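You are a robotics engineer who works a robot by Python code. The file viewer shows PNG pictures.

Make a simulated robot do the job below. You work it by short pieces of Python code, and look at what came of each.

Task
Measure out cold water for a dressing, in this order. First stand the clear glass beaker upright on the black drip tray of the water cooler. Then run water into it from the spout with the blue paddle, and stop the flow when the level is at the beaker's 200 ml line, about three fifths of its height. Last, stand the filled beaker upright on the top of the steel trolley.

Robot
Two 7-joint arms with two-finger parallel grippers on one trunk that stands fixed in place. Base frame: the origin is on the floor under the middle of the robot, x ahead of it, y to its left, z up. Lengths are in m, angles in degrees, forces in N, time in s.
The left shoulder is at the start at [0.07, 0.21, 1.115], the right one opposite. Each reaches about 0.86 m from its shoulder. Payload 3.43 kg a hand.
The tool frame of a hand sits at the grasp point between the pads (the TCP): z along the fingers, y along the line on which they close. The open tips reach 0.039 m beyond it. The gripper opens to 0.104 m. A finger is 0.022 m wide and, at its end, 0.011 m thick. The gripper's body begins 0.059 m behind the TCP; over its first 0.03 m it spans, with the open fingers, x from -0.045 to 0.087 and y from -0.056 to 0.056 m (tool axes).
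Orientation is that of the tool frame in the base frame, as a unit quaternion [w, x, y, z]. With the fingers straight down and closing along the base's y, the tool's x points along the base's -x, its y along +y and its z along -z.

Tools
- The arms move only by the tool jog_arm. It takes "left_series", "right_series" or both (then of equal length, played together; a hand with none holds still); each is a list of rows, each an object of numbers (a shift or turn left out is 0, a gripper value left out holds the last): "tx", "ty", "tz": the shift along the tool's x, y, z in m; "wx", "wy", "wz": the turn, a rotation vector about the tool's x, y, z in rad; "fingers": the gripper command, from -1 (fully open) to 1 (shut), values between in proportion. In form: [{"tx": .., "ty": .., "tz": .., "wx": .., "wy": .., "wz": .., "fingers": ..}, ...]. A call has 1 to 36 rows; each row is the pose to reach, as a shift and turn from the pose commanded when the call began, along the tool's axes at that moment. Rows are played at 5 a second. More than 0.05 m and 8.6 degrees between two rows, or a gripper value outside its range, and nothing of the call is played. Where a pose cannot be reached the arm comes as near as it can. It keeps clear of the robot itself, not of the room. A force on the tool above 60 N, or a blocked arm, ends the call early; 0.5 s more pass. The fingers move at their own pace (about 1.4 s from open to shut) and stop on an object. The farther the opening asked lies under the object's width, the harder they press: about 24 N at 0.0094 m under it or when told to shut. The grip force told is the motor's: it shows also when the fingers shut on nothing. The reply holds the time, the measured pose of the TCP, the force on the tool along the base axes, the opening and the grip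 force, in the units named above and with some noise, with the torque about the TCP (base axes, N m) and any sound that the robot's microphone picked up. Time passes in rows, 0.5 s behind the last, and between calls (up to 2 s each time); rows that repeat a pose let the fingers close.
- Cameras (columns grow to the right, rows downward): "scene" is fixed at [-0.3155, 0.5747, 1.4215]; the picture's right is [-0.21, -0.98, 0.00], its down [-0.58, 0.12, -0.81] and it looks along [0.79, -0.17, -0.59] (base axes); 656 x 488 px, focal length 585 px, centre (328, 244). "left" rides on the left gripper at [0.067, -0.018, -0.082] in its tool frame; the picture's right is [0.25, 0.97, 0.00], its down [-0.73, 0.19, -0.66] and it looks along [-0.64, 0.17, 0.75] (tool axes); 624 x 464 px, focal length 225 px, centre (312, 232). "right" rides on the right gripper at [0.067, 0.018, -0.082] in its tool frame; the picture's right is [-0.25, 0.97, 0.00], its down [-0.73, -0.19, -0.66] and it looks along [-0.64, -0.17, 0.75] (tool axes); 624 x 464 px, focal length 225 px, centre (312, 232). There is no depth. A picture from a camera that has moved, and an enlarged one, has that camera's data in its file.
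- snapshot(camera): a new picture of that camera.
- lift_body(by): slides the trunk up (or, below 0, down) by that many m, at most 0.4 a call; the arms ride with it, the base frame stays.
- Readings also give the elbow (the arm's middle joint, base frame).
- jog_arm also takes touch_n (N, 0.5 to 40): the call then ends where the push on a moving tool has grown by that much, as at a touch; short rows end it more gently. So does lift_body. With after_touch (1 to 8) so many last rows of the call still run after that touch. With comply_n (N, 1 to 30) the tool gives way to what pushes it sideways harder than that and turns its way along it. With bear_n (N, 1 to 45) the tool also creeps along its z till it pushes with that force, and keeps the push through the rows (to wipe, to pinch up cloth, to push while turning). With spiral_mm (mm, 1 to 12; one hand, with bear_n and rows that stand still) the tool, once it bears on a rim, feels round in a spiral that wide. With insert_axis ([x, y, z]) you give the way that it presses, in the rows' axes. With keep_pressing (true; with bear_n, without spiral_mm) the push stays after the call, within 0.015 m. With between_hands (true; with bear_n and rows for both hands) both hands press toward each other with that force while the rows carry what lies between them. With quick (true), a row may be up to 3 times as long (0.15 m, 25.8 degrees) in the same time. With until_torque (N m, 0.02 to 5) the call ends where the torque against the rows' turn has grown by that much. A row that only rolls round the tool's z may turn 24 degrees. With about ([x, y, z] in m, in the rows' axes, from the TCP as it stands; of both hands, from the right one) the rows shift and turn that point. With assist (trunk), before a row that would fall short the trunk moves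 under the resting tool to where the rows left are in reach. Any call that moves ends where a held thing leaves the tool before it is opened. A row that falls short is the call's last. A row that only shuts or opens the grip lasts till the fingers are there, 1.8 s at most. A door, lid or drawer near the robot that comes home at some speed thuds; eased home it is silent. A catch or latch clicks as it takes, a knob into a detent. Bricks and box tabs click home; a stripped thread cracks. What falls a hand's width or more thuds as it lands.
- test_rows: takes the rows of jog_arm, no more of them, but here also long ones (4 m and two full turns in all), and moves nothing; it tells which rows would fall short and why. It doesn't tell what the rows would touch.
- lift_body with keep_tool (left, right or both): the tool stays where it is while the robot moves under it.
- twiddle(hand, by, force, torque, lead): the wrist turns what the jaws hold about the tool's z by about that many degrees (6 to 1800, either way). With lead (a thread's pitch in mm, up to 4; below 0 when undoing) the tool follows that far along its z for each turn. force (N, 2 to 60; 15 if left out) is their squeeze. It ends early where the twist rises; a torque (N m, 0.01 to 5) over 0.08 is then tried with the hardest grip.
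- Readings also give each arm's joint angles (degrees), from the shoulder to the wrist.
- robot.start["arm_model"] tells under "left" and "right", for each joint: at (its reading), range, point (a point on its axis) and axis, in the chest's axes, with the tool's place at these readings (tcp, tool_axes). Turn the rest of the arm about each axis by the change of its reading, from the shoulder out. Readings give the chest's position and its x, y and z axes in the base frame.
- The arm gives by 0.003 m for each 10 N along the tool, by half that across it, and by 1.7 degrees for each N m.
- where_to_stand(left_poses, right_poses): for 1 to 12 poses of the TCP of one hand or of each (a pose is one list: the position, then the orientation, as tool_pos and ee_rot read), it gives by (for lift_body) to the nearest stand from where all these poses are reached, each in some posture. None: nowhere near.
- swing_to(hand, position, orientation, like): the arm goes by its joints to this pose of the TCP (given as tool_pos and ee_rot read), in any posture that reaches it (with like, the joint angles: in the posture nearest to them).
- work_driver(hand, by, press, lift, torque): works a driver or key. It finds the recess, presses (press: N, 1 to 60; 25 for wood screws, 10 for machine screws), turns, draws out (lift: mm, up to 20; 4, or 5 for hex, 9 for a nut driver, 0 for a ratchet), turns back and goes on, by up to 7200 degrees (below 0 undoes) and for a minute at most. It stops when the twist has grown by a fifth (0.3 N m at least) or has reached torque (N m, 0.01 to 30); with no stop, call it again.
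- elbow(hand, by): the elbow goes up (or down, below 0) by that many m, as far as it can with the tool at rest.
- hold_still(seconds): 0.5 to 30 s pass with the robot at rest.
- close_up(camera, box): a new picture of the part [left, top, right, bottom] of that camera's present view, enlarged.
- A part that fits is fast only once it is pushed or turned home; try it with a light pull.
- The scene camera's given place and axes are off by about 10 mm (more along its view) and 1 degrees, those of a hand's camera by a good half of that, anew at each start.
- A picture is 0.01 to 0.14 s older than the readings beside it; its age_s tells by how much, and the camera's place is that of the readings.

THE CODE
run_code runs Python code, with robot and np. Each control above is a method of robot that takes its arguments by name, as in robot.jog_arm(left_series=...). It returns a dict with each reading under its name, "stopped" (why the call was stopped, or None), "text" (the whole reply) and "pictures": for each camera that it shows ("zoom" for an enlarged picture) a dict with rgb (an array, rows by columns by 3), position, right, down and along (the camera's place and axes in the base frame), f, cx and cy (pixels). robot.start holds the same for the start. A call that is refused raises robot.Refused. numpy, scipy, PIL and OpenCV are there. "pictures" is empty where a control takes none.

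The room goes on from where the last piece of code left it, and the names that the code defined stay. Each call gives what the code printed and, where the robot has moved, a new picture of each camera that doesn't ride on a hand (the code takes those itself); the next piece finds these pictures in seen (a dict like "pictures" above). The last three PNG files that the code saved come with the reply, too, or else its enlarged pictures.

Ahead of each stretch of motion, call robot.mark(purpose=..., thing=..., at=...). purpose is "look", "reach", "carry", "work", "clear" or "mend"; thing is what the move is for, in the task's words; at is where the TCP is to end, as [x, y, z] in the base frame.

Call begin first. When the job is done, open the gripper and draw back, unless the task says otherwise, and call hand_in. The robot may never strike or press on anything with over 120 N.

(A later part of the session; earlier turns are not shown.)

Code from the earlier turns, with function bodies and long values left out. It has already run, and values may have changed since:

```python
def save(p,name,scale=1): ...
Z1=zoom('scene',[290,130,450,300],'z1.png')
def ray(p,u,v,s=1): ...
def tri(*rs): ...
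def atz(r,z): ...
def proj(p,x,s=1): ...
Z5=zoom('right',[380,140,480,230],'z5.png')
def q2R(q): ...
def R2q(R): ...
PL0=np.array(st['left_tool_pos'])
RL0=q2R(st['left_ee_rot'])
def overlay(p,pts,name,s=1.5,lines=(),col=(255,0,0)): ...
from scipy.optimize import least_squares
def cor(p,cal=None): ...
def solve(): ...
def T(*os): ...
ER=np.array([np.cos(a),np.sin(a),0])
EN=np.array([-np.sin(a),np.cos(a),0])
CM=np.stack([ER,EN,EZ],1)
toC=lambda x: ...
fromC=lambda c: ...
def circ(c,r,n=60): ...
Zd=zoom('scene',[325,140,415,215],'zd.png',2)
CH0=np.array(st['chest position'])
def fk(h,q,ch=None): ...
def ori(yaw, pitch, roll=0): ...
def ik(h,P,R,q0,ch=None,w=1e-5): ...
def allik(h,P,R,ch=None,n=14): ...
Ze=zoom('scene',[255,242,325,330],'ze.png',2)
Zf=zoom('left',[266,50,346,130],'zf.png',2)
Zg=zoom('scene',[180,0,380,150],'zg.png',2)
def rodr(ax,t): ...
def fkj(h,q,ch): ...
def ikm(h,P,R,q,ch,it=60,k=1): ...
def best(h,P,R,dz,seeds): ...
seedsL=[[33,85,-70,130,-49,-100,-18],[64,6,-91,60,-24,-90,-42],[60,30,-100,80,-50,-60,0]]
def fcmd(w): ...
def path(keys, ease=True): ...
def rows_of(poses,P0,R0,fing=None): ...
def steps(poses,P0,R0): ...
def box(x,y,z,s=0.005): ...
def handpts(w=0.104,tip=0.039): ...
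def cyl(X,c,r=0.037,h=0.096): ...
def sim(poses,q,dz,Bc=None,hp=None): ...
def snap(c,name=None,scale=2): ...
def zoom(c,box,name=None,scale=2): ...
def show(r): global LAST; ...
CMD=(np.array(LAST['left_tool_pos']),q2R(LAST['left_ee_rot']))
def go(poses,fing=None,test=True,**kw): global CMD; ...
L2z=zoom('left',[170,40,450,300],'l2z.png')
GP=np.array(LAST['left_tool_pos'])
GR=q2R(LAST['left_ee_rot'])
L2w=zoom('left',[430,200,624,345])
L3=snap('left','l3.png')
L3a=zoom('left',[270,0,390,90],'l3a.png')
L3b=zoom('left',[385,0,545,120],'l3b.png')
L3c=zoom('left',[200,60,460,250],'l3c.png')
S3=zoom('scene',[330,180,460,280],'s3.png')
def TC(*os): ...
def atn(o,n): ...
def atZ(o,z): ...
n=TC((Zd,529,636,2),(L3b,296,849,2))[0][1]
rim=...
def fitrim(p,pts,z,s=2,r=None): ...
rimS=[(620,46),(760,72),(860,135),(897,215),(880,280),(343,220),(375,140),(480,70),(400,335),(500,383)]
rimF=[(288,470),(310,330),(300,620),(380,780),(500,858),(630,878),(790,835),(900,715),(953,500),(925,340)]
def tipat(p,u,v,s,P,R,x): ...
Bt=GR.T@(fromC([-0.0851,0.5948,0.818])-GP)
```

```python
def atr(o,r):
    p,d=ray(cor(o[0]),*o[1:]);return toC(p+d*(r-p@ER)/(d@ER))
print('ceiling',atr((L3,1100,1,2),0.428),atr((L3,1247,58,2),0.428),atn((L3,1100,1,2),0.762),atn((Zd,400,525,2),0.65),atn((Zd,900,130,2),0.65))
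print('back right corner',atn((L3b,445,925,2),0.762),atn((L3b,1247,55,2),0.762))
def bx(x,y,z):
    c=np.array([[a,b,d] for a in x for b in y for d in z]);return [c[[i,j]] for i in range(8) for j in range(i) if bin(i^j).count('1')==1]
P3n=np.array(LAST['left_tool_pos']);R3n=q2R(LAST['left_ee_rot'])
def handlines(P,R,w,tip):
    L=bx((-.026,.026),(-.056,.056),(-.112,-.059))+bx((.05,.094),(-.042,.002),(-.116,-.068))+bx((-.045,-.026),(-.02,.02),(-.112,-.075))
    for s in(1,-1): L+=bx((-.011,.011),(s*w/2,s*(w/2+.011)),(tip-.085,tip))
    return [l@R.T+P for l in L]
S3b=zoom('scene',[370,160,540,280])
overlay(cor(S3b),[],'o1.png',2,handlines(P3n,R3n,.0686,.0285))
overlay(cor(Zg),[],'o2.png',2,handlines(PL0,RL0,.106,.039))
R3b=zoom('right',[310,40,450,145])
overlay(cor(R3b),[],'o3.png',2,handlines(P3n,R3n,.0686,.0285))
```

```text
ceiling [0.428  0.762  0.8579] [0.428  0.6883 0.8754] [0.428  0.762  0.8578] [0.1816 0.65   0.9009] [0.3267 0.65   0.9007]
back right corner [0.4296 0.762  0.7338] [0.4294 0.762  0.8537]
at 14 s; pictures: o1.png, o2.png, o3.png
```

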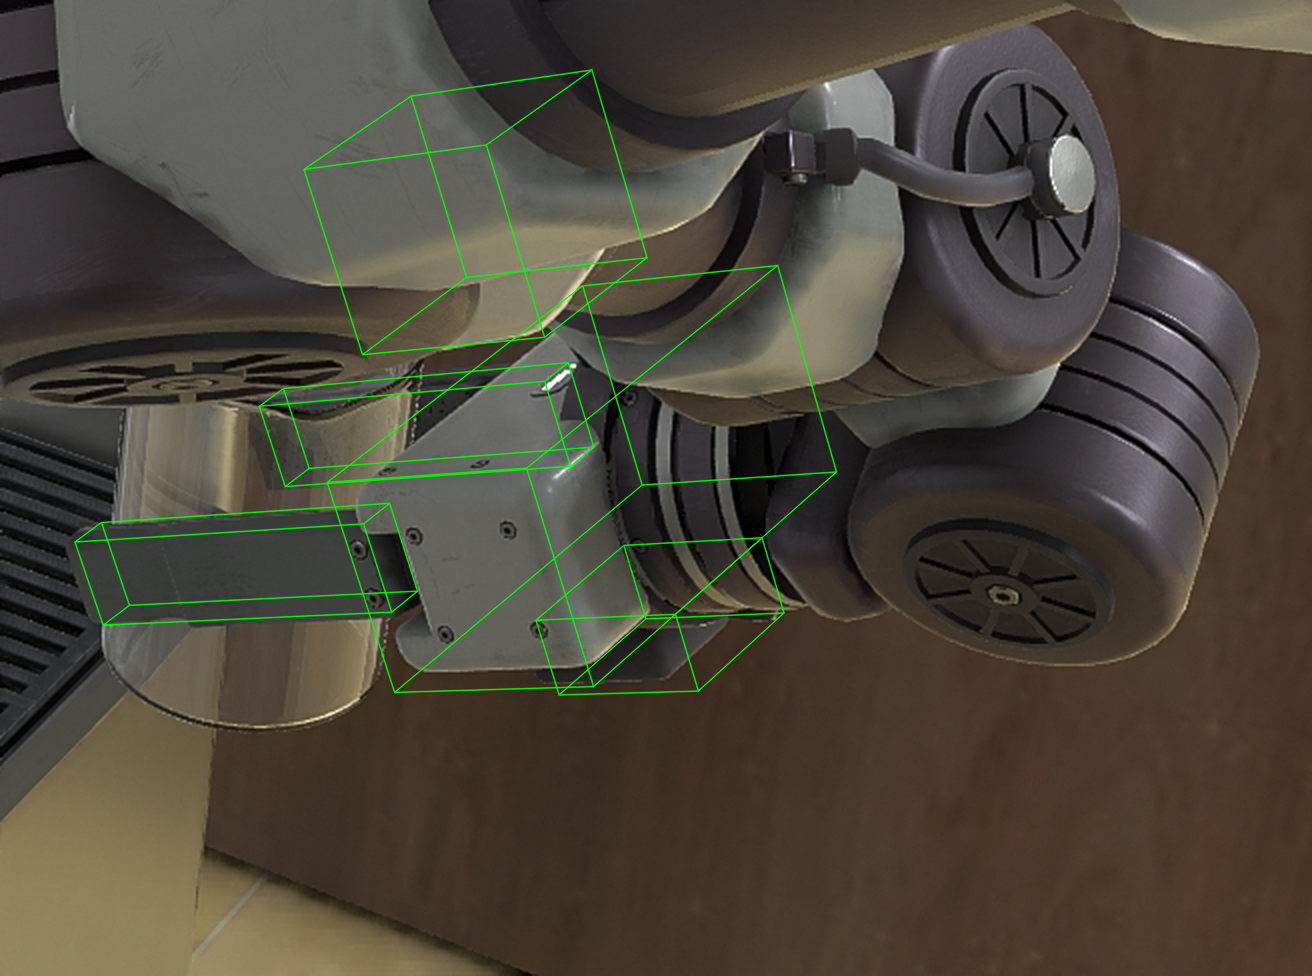

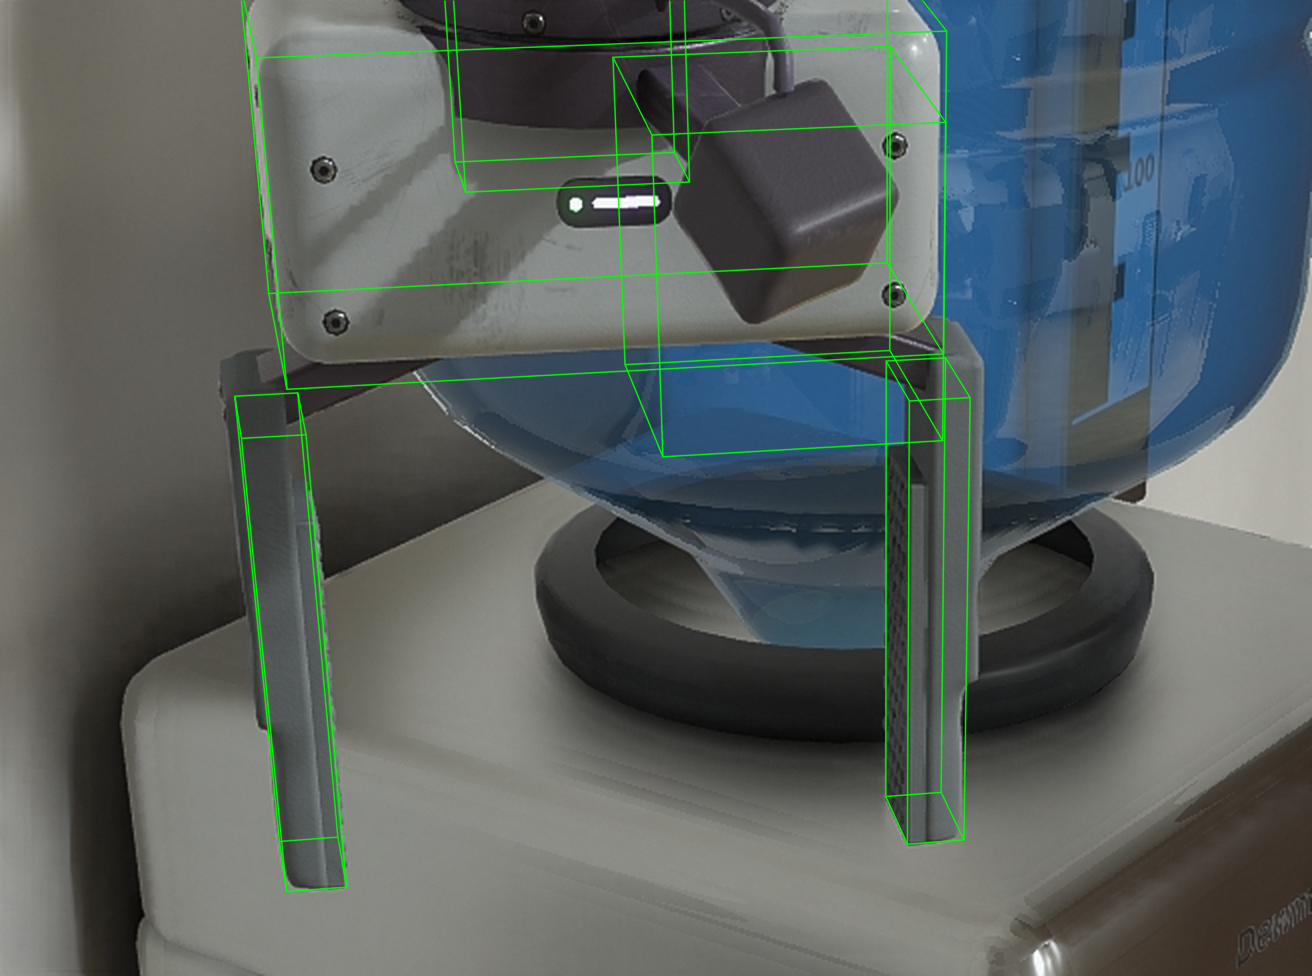

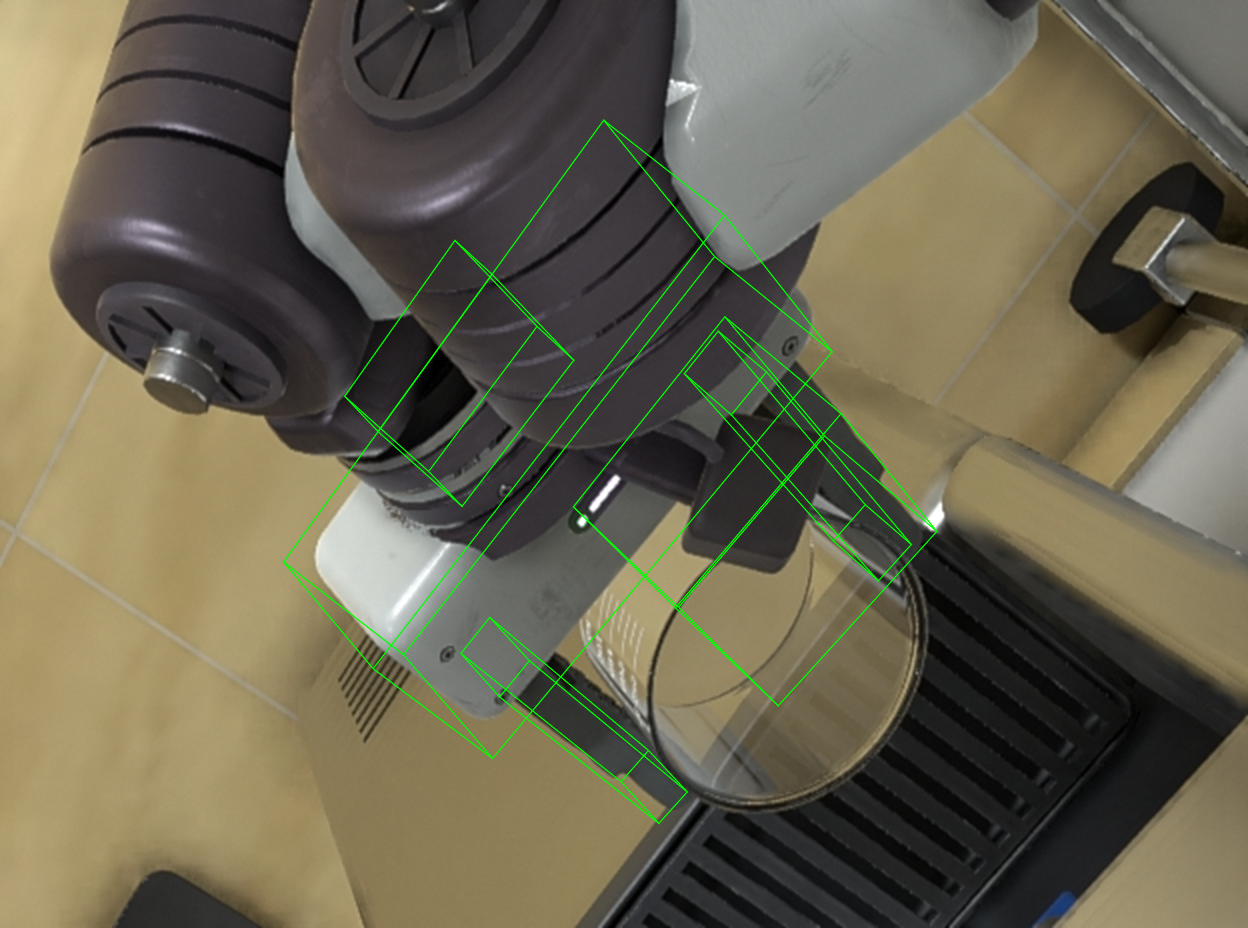

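```python
tipz=lambda w:0.0105+w*0.27
camR=np.array([[0.25,0.97,0],[-0.73,0.19,-0.66],[-0.64,0.17,0.75]]).T
def surf(x,y,z,s=0.004):
    X=box(x,y,z,s);m=np.zeros(len(X),bool)
    for i,a in enumerate((x,y,z)): m|=np.isclose(X[:,i],a[0])|np.isclose(X[:,i],a[1])
    return X[m]
CAMP=surf((-.014,.014),(-.014,.014),(-.027,0))@camR.T+[.067,-.017,-.082]
BODY=np.vstack([surf((-.024,.024),(-.056,.056),(-.112,-.059),.006),surf((-.045,-.024),(-.022,.022),(-.112,-.073),.006)])
FING=np.vstack([surf((-.011,.011),(0,.011),(-.025,0)),surf((-.012,.012),(0,.014),(-.075,-.025))])
def hp(w):
    f=FING+[0,w/2,tipz(w)]
    return {'Lf':f*[1,-1,1],'Rf':f,'body':BODY,'cam':CAMP}
def sd2(a,b): return np.hypot(np.maximum(a,0),np.maximum(b,0))+np.minimum(np.maximum(a,b),0)
def sbox(X,lo,hi):
    d=np.maximum(np.array(lo)-X,X-np.array(hi));return np.linalg.norm(np.maximum(d,0),axis=1)+np.minimum(d.max(1),0)
RIMZ=0.774
def obst(X,bc):
    r,n,z=X.T
    return {'beaker':sd2(np.hypot(r-bc[0],n-bc[1])-.036,z-RIMZ),'stream':sd2(np.hypot(r-.25,n-.712)-.004,z-.811),
     'bspout':sd2(np.hypot(r-.25,n-.712)-.009,np.abs(z-.83)-.019),'wspout':sd2(np.hypot(r-.363,n-.712)-.009,np.abs(z-.83)-.019),
     'bvalve':sd2(np.hypot(r-.25,z-.847)-.013,.703-n),'wvalve':sd2(np.hypot(r-.363,z-.847)-.013,.703-n),
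     'wpad':sbox(X,[.351,.735,.761],[.375,.742,.835]),'back':.762-n,'left':sd2(r-.179,.648-n),'right':sd2(.428-r,.648-n),'ceil':sd2(.892-z,.646-n),'tray':sd2(z-.68,.645-n)}
def clear(Pc,Rc,w,bc):
    out={}
    for k,v in hp(w).items():
        for o,d in obst(v@Rc.T+Pc,bc).items(): out[k+'-'+o]=d.min()
    return out
def presspose(w,yaw,pitch,roll,zc,depth,ov=0.006):
    Rc=CM.T@ori(yaw,pitch,roll)
    # leftmost point of the left fingertip overlaps the paddle's right edge by ov
    c=np.array([[x,-(w/2+y),tipz(w)] for x in(-.009,.009) for y in(0,.011)])@Rc.T
    i=c[:,0].argmin();mid=c.mean(0)
    return np.array([.2613-ov-c[i,0],.735+depth-c[i,1]-ov*max(0,np.tan(np.radians(yaw))),zc-mid[2]]),Rc
from scipy.optimize import minimize
def worst(v,pr=False):
    w,yaw,pitch,roll,zc,br=v*[.01,5,3,8,.003,.004]+[0,0,0,0,.793,.25];w=np.clip(w,0,.104);br=np.clip(br,.238,.26)
    P,R=presspose(w,yaw,pitch,roll,zc,0.011);c=clear(P,R,w,(br,.696));s=sorted(c.items(),key=lambda x:x[1])
    if pr: print(np.round([w,yaw,pitch,roll,zc,br],3),P.round(3),[(k,round(float(x)*1000,1)) for k,x in s[:7]])
    return 0.002*np.log(sum(np.exp(-x/0.002) for k,x in s))
for v0 in ([0,6,1,0,0,0],[0,4,3,0,0,0],[3,3,3,0,0,0],[6,1.5,3,0,0,0],[4,3,3,2,0,0],[4,3,3,-2,0,0]):
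    s=minimize(worst,np.array(v0,float),method='Nelder-Mead',options=dict(maxfev=500,initial_simplex=np.vstack([v0,np.array(v0)+np.eye(6)])));worst(s.x,True)
```

```text
[  0.     31.277 -14.157  21.931   0.813   0.238] [0.273 0.74  0.809] [('Rf-back', 7.3), ('body-beaker', 9.0), ('cam-ceil', 11.0), ('Lf-bspout', 11.3), ('Lf-stream', 12.4), ('body-wpad', 12.7), ('Lf-bvalve', 12.8)]
[ 0.    23.376 -5.411 44.389  0.804  0.238] [0.272 0.74  0.799] [('Rf-back', 6.7), ('body-beaker', 8.8), ('Lf-stream', 9.2), ('Lf-back', 10.5), ('cam-ceil', 10.7), ('Lf-bspout', 11.6), ('Rf-beaker', 13.0)]
[7.7000e-02 2.6740e+01 9.5670e+00 7.8456e+01 7.9000e-01 2.3800e-01] [0.289 0.717 0.753] [('Lf-back', 9.6), ('Lf-stream', 11.2), ('Lf-bspout', 11.9), ('Lf-beaker', 12.3), ('Rf-back', 14.5), ('Rf-beaker', 15.4), ('cam-right', 15.8)]
[7.7000e-02 2.6740e+01 9.5680e+00 7.8456e+01 7.9000e-01 2.3800e-01] [0.289 0.717 0.753] [('Lf-back', 9.6), ('Lf-stream', 11.2), ('Lf-bspout', 11.9), ('Lf-beaker', 12.3), ('Rf-back', 14.5), ('Rf-beaker', 15.4), ('cam-right', 15.8)]
[7.7000e-02 2.6740e+01 9.5670e+00 7.8456e+01 7.9000e-01 2.3800e-01] [0.289 0.717 0.753] [('Lf-back', 9.6), ('Lf-stream', 11.2), ('Lf-bspout', 11.9), ('Lf-beaker', 12.3), ('Rf-back', 14.5), ('Rf-beaker', 15.4), ('cam-right', 15.9)]
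[ 4.2000e-02  3.0728e+01 -1.3835e+01 -7.1697e+01  8.1700e-01  2.3800e-01] [0.285 0.728 0.836] [('Lf-bspout', 8.3), ('Lf-back', 8.6), ('Lf-bvalve', 9.7), ('Rf-back', 10.4), ('body-beaker', 10.8), ('body-ceil', 10.8), ('body-wspout', 11.6)]
at 14 s; pictures: none, as the robot has not moved
```

```python
seedsP=[[60,8,-100,35,-12,-85,s] for s in(-120,-50,30)]
for yaw in (5,10,15,20):
  for v0 in ([7.5,4,7,0,-2],[7.5,5,5,0,-2]):
    f=lambda u,pr=False:worst(np.r_[u[0],yaw/5,u[1:]],pr)
    s=minimize(f,np.array(v0,float),method='Nelder-Mead',options=dict(maxfev=400,initial_simplex=np.vstack([v0,np.array(v0)+np.eye(5)])));f(s.x,True)
    u=s.x;P,Rc=presspose(min(.104,u[0]*.01),yaw,u[1]*3,u[2]*8,.793+.003*u[3],.011)
    for dz in(0.02,0.05,0.075): print('     ',dz,best('left',fromC(P),CM@Rc,dz,seedsP))
```

```text
[ 0.083  5.    18.699 74.093  0.785  0.238] [0.282 0.701 0.752] [('Lf-stream', 0.9), ('Lf-bspout', 7.1), ('Lf-beaker', 7.6), ('Rf-beaker', 8.8), ('Rf-tray', 10.9), ('Lf-back', 13.1), ('body-beaker', 19.4)]
      0.02 m=34 [  65   18  -97   55  -38  -81 -101] el=[0.07 0.48 0.98]
      0.05 m=38 [  63   15 -101   48  -30  -77 -104] el=[0.08 0.46 1.  ]
      0.075 m=37 [  59   14 -101   43  -13  -76 -119] el=[0.07 0.45 1.  ]
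[ 0.085  5.     7.809 74.606  0.791  0.238] [0.282 0.708 0.749] [('Lf-stream', 0.5), ('Rf-beaker', 8.2), ('Lf-bspout', 9.1), ('Rf-tray', 10.7), ('Lf-beaker', 10.7), ('Lf-back', 14.1), ('body-beaker', 14.3)]
      0.02 m=31 [  64   14 -109   47  -27  -84 -103] el=[0.09 0.46 0.97]
      0.05 m=34 [  59   11 -110   39   -8  -80 -118] el=[0.09 0.44 0.97]
      0.075 m=22 [  55    5 -110   24   -1  -73 -122] el=[0.1  0.4  0.97]
[ 0.081 10.     3.129 74.5    0.793  0.238] [0.283 0.715 0.751] [('Lf-stream', 3.4), ('Lf-bspout', 10.6), ('Rf-beaker', 11.1), ('Lf-beaker', 11.7), ('Lf-back', 13.4), ('body-tray', 13.4), ('Rf-back', 13.9)]
      0.02 m=31 [  60    8 -109   33   -8  -84 -120] el=[0.1  0.43 0.95]
      0.05 none
      0.075 none
[ 0.081 10.     3.129 74.5    0.793  0.238] [0.283 0.715 0.751] [('Lf-stream', 3.4), ('Lf-bspout', 10.6), ('Rf-beaker', 11.1), ('Lf-beaker', 11.7), ('Lf-back', 13.4), ('body-tray', 13.4), ('Rf-back', 13.9)]
      0.02 m=31 [  60    8 -109   33   -8  -84 -120] el=[0.1  0.43 0.95]
      0.05 none
      0.075 none
[ 0.079 15.     6.102 74.994  0.791  0.238] [0.286 0.715 0.752] [('Lf-stream', 5.9), ('Lf-bspout', 11.1), ('Lf-beaker', 11.3), ('Lf-back', 12.1), ('Rf-beaker', 13.6), ('Rf-back', 15.0), ('Rf-tray', 16.4)]
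      0.02 m=22 [  59    4 -102   24   -5  -82 -127] el=[0.12 0.41 0.94]
      0.05 none
      0.075 none
[ 0.079 15.     6.102 74.994  0.791  0.238] [0.286 0.715 0.752] [('Lf-stream', 5.9), ('Lf-bspout', 11.1), ('Lf-beaker', 11.3), ('Lf-back', 12.1), ('Rf-beaker', 13.6), ('Rf-back', 15.0), ('Rf-tray', 16.4)]
      0.02 m=22 [  59    4 -102   24   -5  -82 -127] el=[0.12 0.41 0.94]
      0.05 none
      0.075 none
[ 0.078 20.     7.274 76.03   0.791  0.238] [0.287 0.716 0.752] [('Lf-stream', 8.2), ('Lf-back', 11.0), ('Lf-bspout', 11.4), ('Lf-beaker', 11.6), ('Rf-back', 13.9), ('Rf-beaker', 15.1), ('Rf-tray', 17.7)]
      0.02 none
      0.05 none
      0.075 none
[ 0.078 20.     7.274 76.029  0.791  0.238] [0.287 0.716 0.752] [('Lf-stream', 8.2), ('Lf-back', 11.0), ('Lf-bspout', 11.4), ('Lf-beaker', 11.6), ('Rf-back', 13.9), ('Rf-beaker', 15.1), ('Rf-tray', 17.7)]
      0.02 none
      0.05 none
      0.075 none
at 14 s; pictures: none, as the robot has not moved
```

```python
f=lambda u,pr=False:worst(np.r_[u[0],18/5,12/3,u[1],u[2],-1],pr)
v0=[7.5,8,0];s=minimize(f,np.array(v0,float),method='Nelder-Mead',options=dict(maxfev=300,initial_simplex=np.vstack([v0,np.array(v0)+np.eye(3)])));f(s.x,True)
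POST=fromC([0,0.529,0.859])
def armclr(pts):
    seg=np.vstack([np.linspace(pts[2],pts[3],20),np.linspace(pts[3],pts[4],20),np.linspace(pts[4],pts[5],5)]);X=seg@CM
    return round(float(min(sd2(np.hypot(X[:,0],X[:,1]-.529)-.011,X[:,2]-.859).min(),sbox(X,[-.7,.52,0],[.005,.94,.83]).min())),3),round(float(sbox(X,[.149,.645,0],[.46,.96,.99]).min()),3)
def sim2(poses,q,dz,ws=None,bc=None,k=0.3):
    for i,(P,R) in enumerate(poses):
        q,e,m,pts=ikm('left',P,R,q,CH0+[0,0,dz],it=12,k=k);c=''
        if ws is not None:
            c=[(a,round(float(x)*1000)) for a,x in sorted(clear(P@CM,CM.T@R,ws[i],bc).items(),key=lambda x:x[1]) if 'stream' not in a][:3]
        print(i+1,toC(P).round(3),f'e={e:.3f} m={m:.0f}',q.round().astype(int),toC(pts[3]).round(2),armclr(pts),c)
    return q
for dz in (0.02,0.075):
    print('dz',dz)
    Pa=path([(0,.23,.553,.825-.085,-6,27,0),(2,.245,.62,.74,3,27,0),(4,.247,.689,.728,7,27,0),(6,.275,.64,.755,12,20,25),(8,.297,.68,.755,18,12,68),(9,.29,.712,.753,18,12,68)])
    q=ikm('left',fromC([.23,.553,.74]),ori(-6,27),LAST['left_joint angles'],CH0+[0,0,dz],k=0);print(q[0].round(),toC(q[3][3]),armclr(q[3]))
    sim2(Pa,q[0],dz,k=0)
```

```text
[ 0.08  18.    12.    69.582  0.79   0.246] [0.293 0.713 0.755] [('Lf-stream', 7.1), ('Lf-bspout', 10.2), ('Lf-beaker', 10.4), ('Lf-back', 10.8), ('Rf-beaker', 16.6), ('Rf-back', 17.8), ('Rf-tray', 18.2)]
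dz 0.02
[  48.   32.  -81.   99.  -36. -103.  -38.] [-0.041   0.4814  0.9255] (0.074, 0.209)
1 [0.24  0.586 0.74 ] e=0.000 m=15 [  49   30  -78   90  -35 -100  -40] [-0.03  0.48  0.93] (0.075, 0.19) 
2 [0.245 0.62  0.74 ] e=0.000 m=18 [ 51  28 -77  83 -34 -97 -40] [-0.01  0.48  0.94] (0.079, 0.169) 
3 [0.246 0.663 0.734] e=0.000 m=26 [ 55  28 -81  73 -33 -89 -39] [0.   0.49 0.95] (0.09, 0.138) 
4 [0.247 0.689 0.728] e=0.000 m=31 [ 58  26 -84  65 -31 -84 -40] [0.01 0.49 0.96] (0.098, 0.119) 
5 [0.258 0.664 0.742] e=0.000 m=23 [ 57  23 -80  66 -37 -92 -44] [0.03 0.48 0.95] (0.104, 0.139) 
6 [0.275 0.64  0.755] e=0.000 m=15 [  56   17  -78   62  -44 -100  -53] [0.06 0.46 0.95] (0.12, 0.162) 
7 [0.289 0.654 0.755] e=0.000 m=21 [ 61   8 -86  43 -49 -94 -69] [0.11 0.43 0.96] (0.173, 0.161) 
8 [0.297 0.68  0.755] e=0.000 m=18 [ 63  -2 -98  20 -40 -80 -91] [0.15 0.39 0.97] (0.227, 0.151) 
9 [0.29  0.712 0.753] e=0.000 m=10 [  62   -2  -99   12  -24  -73 -106] [0.15 0.38 0.96] (0.225, 0.119) 
dz 0.075
[ 52.  28. -95.  88. -34. -96. -29.] [-0.0139  0.4773  0.984 ] (0.119, 0.208)
1 [0.24  0.586 0.74 ] e=0.000 m=22 [ 52  26 -91  80 -33 -93 -31] [-0.    0.47  0.98] (0.122, 0.193) 
2 [0.245 0.62  0.74 ] e=0.000 m=26 [ 53  24 -89  72 -32 -89 -32] [0.01 0.47 0.99] (0.128, 0.175) 
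3 [0.246 0.663 0.734] e=0.000 m=34 [ 56  22 -93  61 -30 -81 -33] [0.03 0.47 1.  ] (0.138, 0.145) 
4 [0.247 0.689 0.728] e=0.000 m=40 [ 57  20 -94  52 -28 -75 -34] [0.04 0.47 1.  ] (0.145, 0.127) 
5 [0.258 0.664 0.742] e=0.000 m=33 [ 57  17 -91  53 -34 -82 -37] [0.06 0.46 1.  ] (0.158, 0.148) 
6 [0.275 0.64  0.755] e=0.000 m=26 [ 57  11 -90  47 -42 -89 -46] [0.09 0.43 1.  ] (0.182, 0.172) 
7 [0.289 0.654 0.755] e=0.000 m=18 [  58   -3 -100   20  -37  -77  -72] [0.15 0.38 1.  ] (0.244, 0.177) 
8 [0.297 0.68  0.755] e=0.017 m=6 [  54   -6  -97    8   -2  -75 -122] [0.12 0.39 0.98] (0.208, 0.159) 
9 [0.29  0.712 0.753] e=0.027 m=6 [  55   -3  -96    8   -1  -72 -124] [0.11 0.4  0.98] (0.195, 0.132)
at 14 s; pictures: none, as the robot has not moved
```

```python
print(robot.snapshot(camera='left')['text'])
robot.mark(purpose='carry',thing='clear glass beaker',at=[float(v) for v in fromC([0.246,0.688,0.728])])
r=robot.lift_body(by=-0.078);show(r)
CMD=(CMD[0]+[0,0,-0.078],CMD[1]);print(toC(CMD[0]))
L4=snap('left','l4.png');S4=zoom('scene',[320,170,480,310],'s4.png')
```

```text
taken
t 15.9 stopped None C [0.2299 0.5521 0.747 ] yaw -6.0 pitch 26.9 roll 0.4 F [-0.7   0.43 -0.4 ] tq [0.02, 0.0, -0.02] w 0.0686 23.6 q [51.5, 28.0, -95.0, 89.3, -31.5, -97.4, -30.7] el [-0.0127  0.4781  0.9916] chest [0.0035, 0.002, 1.1969]
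[0.23  0.553 0.747]
at 16 s; pictures: scene, l4.png, s4.png
```

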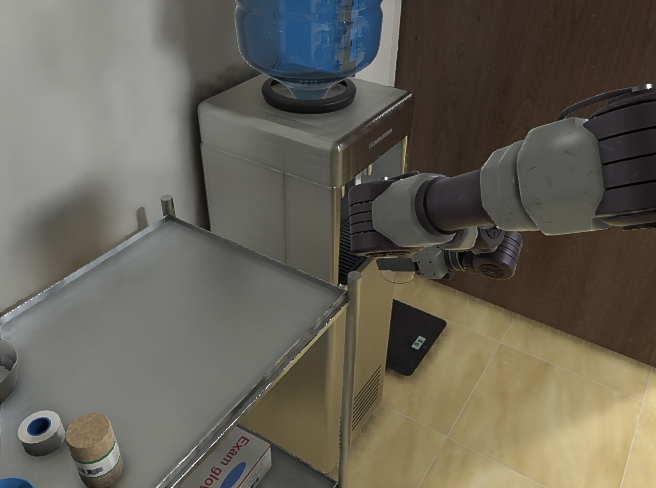

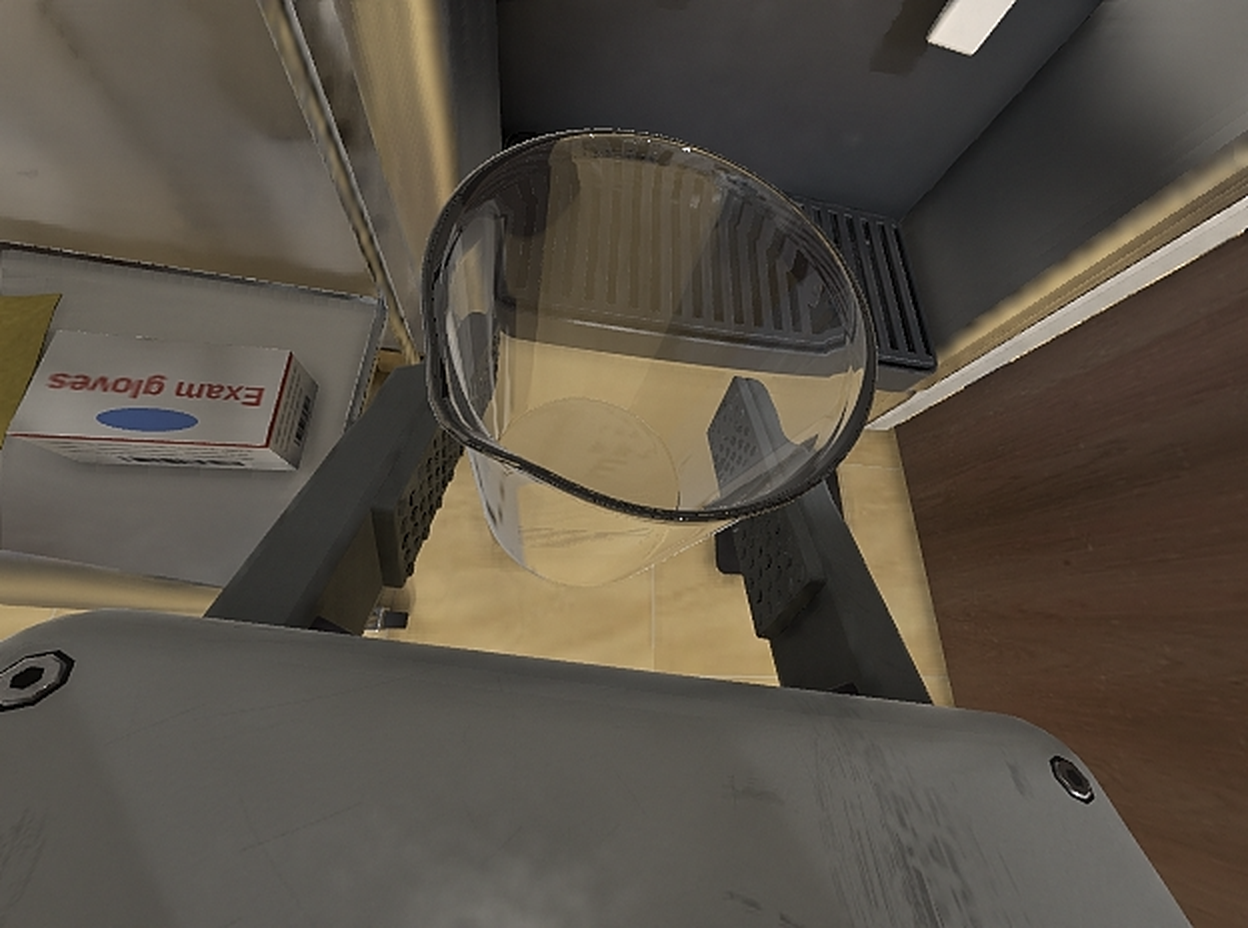

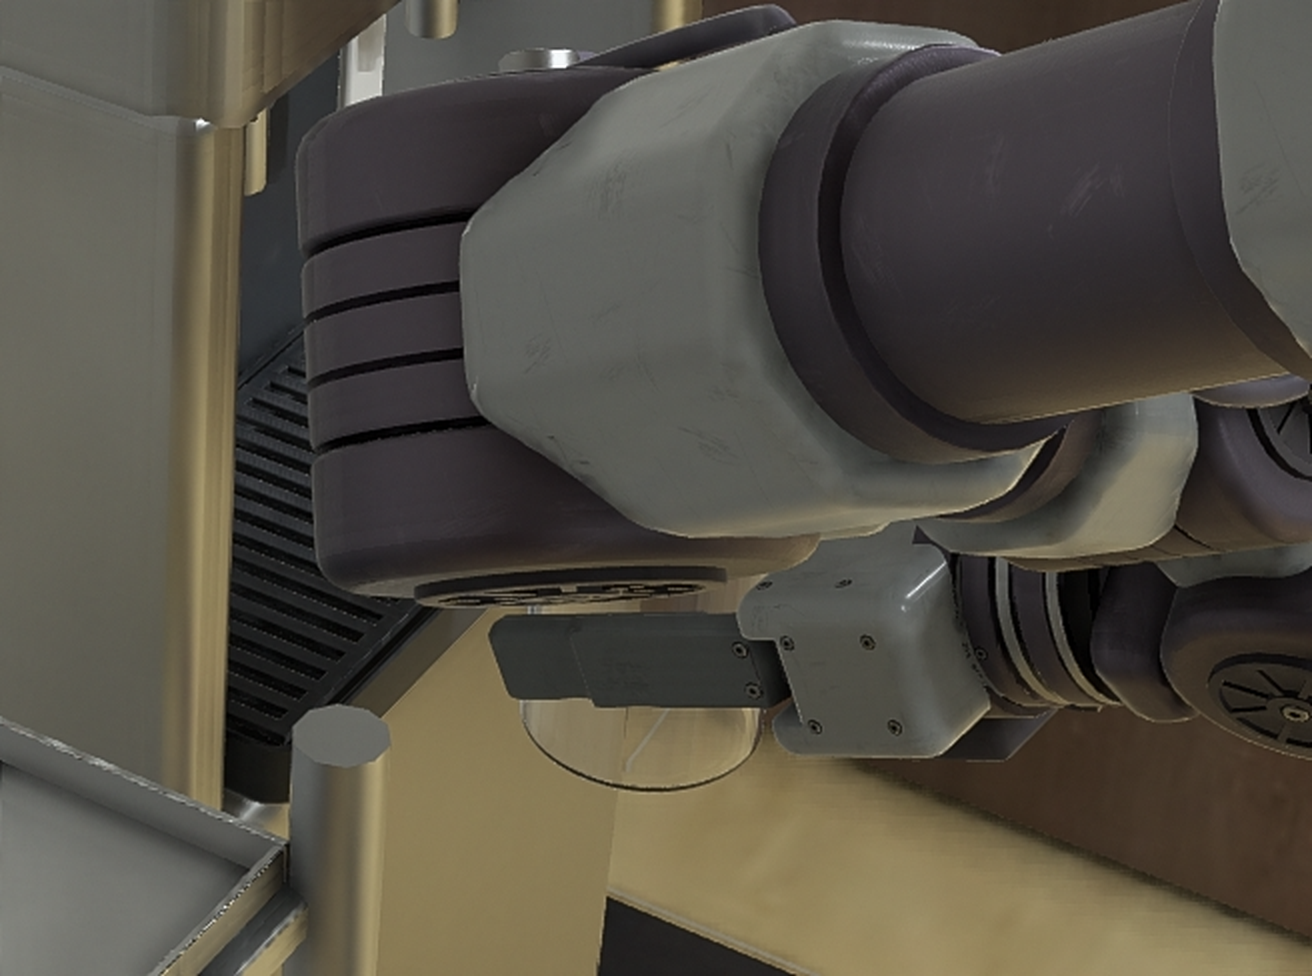

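```python
L4a=zoom('left',[385,75,525,195],'l4a.png');L4b=zoom('left',[420,0,540,90],'l4b.png')
print('wpad BR',TC((L3b,296,849,2),(L4,972,55,2)),TC((L3b,296,849,2),(L4,972,55,2),(Zd,529,636,2),(L2w,1185,296,2)),TC((L3b,296,849,2),(L4,972,55,2),(L2w,1185,296,2)))
print('wpad BL',TC((L3b,162,820,2),(L4,927,41,2)))
print('tray fb',TC((L4,900,221,2),(L2w,895,360,2)))
print('grid ff',TC((L4,931,362,2),(L2w,1001,757,2)))
```

```text
wpad BR (array([0.3645, 0.7212, 0.7698]), [0.0005, 0.0005]) (array([0.3752, 0.7374, 0.7605]), [0.0019, 0.0037, 0.0018, 0.0031]) (array([0.3767, 0.7394, 0.7598]), [0.0024, 0.0037, 0.0022])
wpad BL (array([0.3438, 0.7211, 0.7696]), [0.0003, 0.0003])
tray fb (array([0.4283, 0.761 , 0.6753]), [0.0007, 0.0007])
grid ff (array([0.4122, 0.6473, 0.6836]), [0.001, 0.001])
at 16 s; pictures: l4a.png, l4b.png
```

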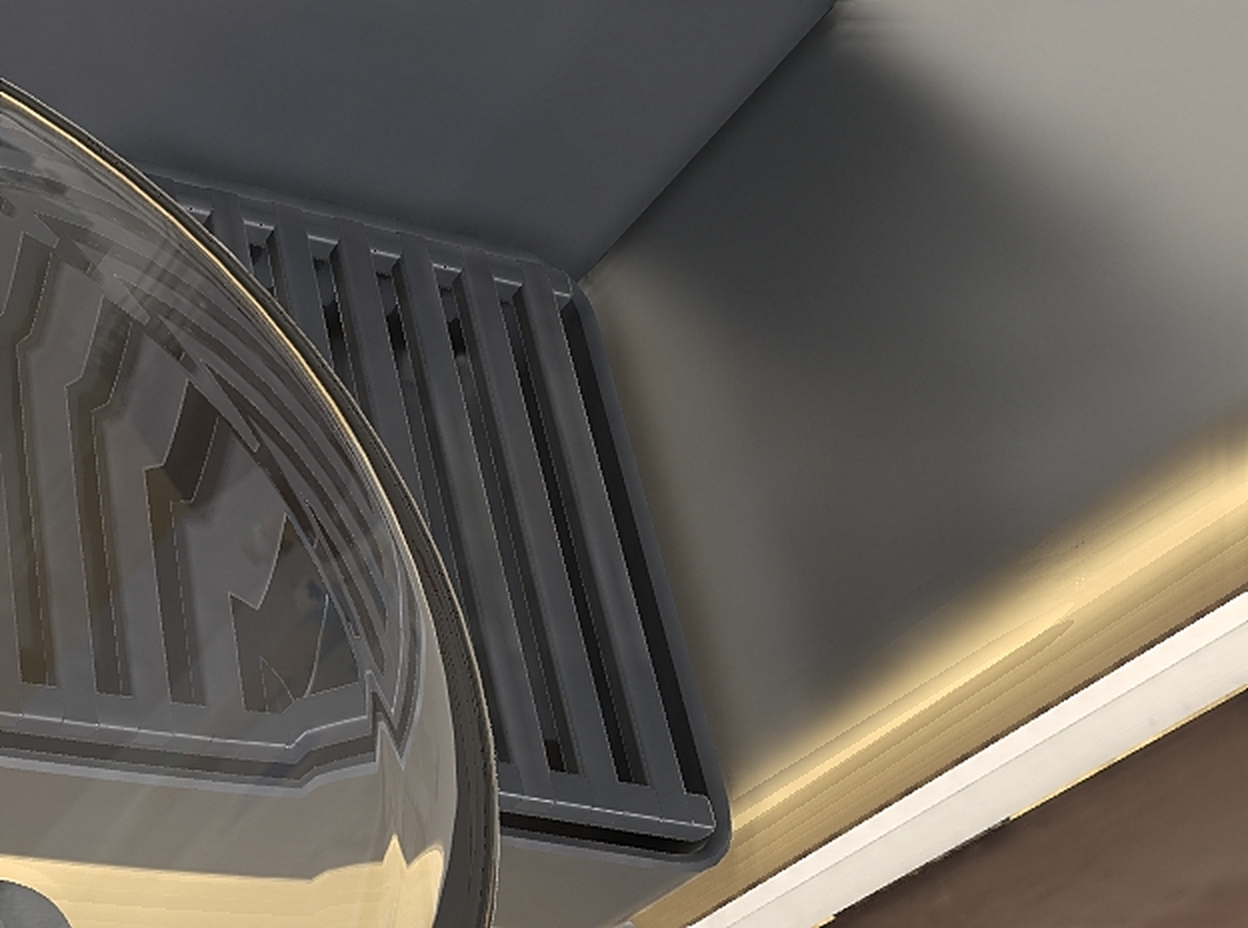

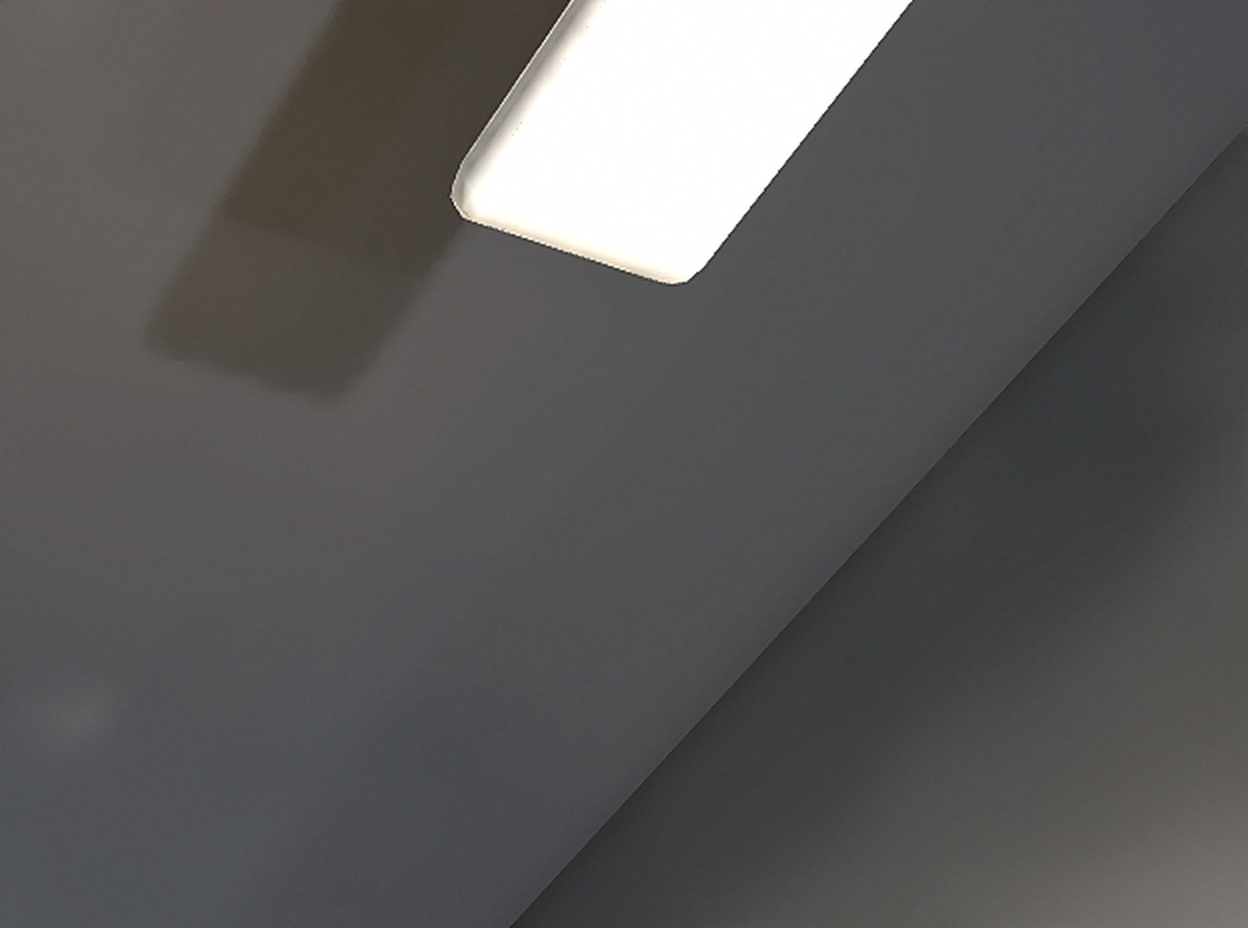

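```python
c=toC(CMD[0])
P4=path([(0,*c,-6,27,0),(1,c[0]+.002,c[1]+.005,c[2],-5.3,27,0),(5,.246,.615,.745,2,27,0),(9,.248,.662,.743,6.7,27,0),(10,.248,.665,.7425,7,27,0)])
robot.mark(purpose='carry',thing='clear glass beaker',at=[float(v) for v in fromC([0.246,0.688,0.728])])
r=go(P4)
L5=snap('left','l5.png');S5=zoom('scene',[320,170,440,290],'s5.png');L5a=zoom('left',[240,0,400,120],'l5a.png')
```

```text
t 18.1 stopped None C [0.2493 0.6637 0.7405] yaw 6.9 pitch 27.2 roll 0.4 F [ 0.22  0.92 -0.7 ] tq [0.03, -0.05, 0.01] w 0.0686 23.7 q [55.4, 21.6, -89.7, 60.2, -28.7, -82.6, -35.3] el [0.0294 0.4692 1.0044] chest [0.0048, 0.0007, 1.1967]
  > left joints allow a turn about the tool's z of: [200.0, -350.0]
at 18 s; pictures: scene, l5.png, s5.png, l5a.png
```

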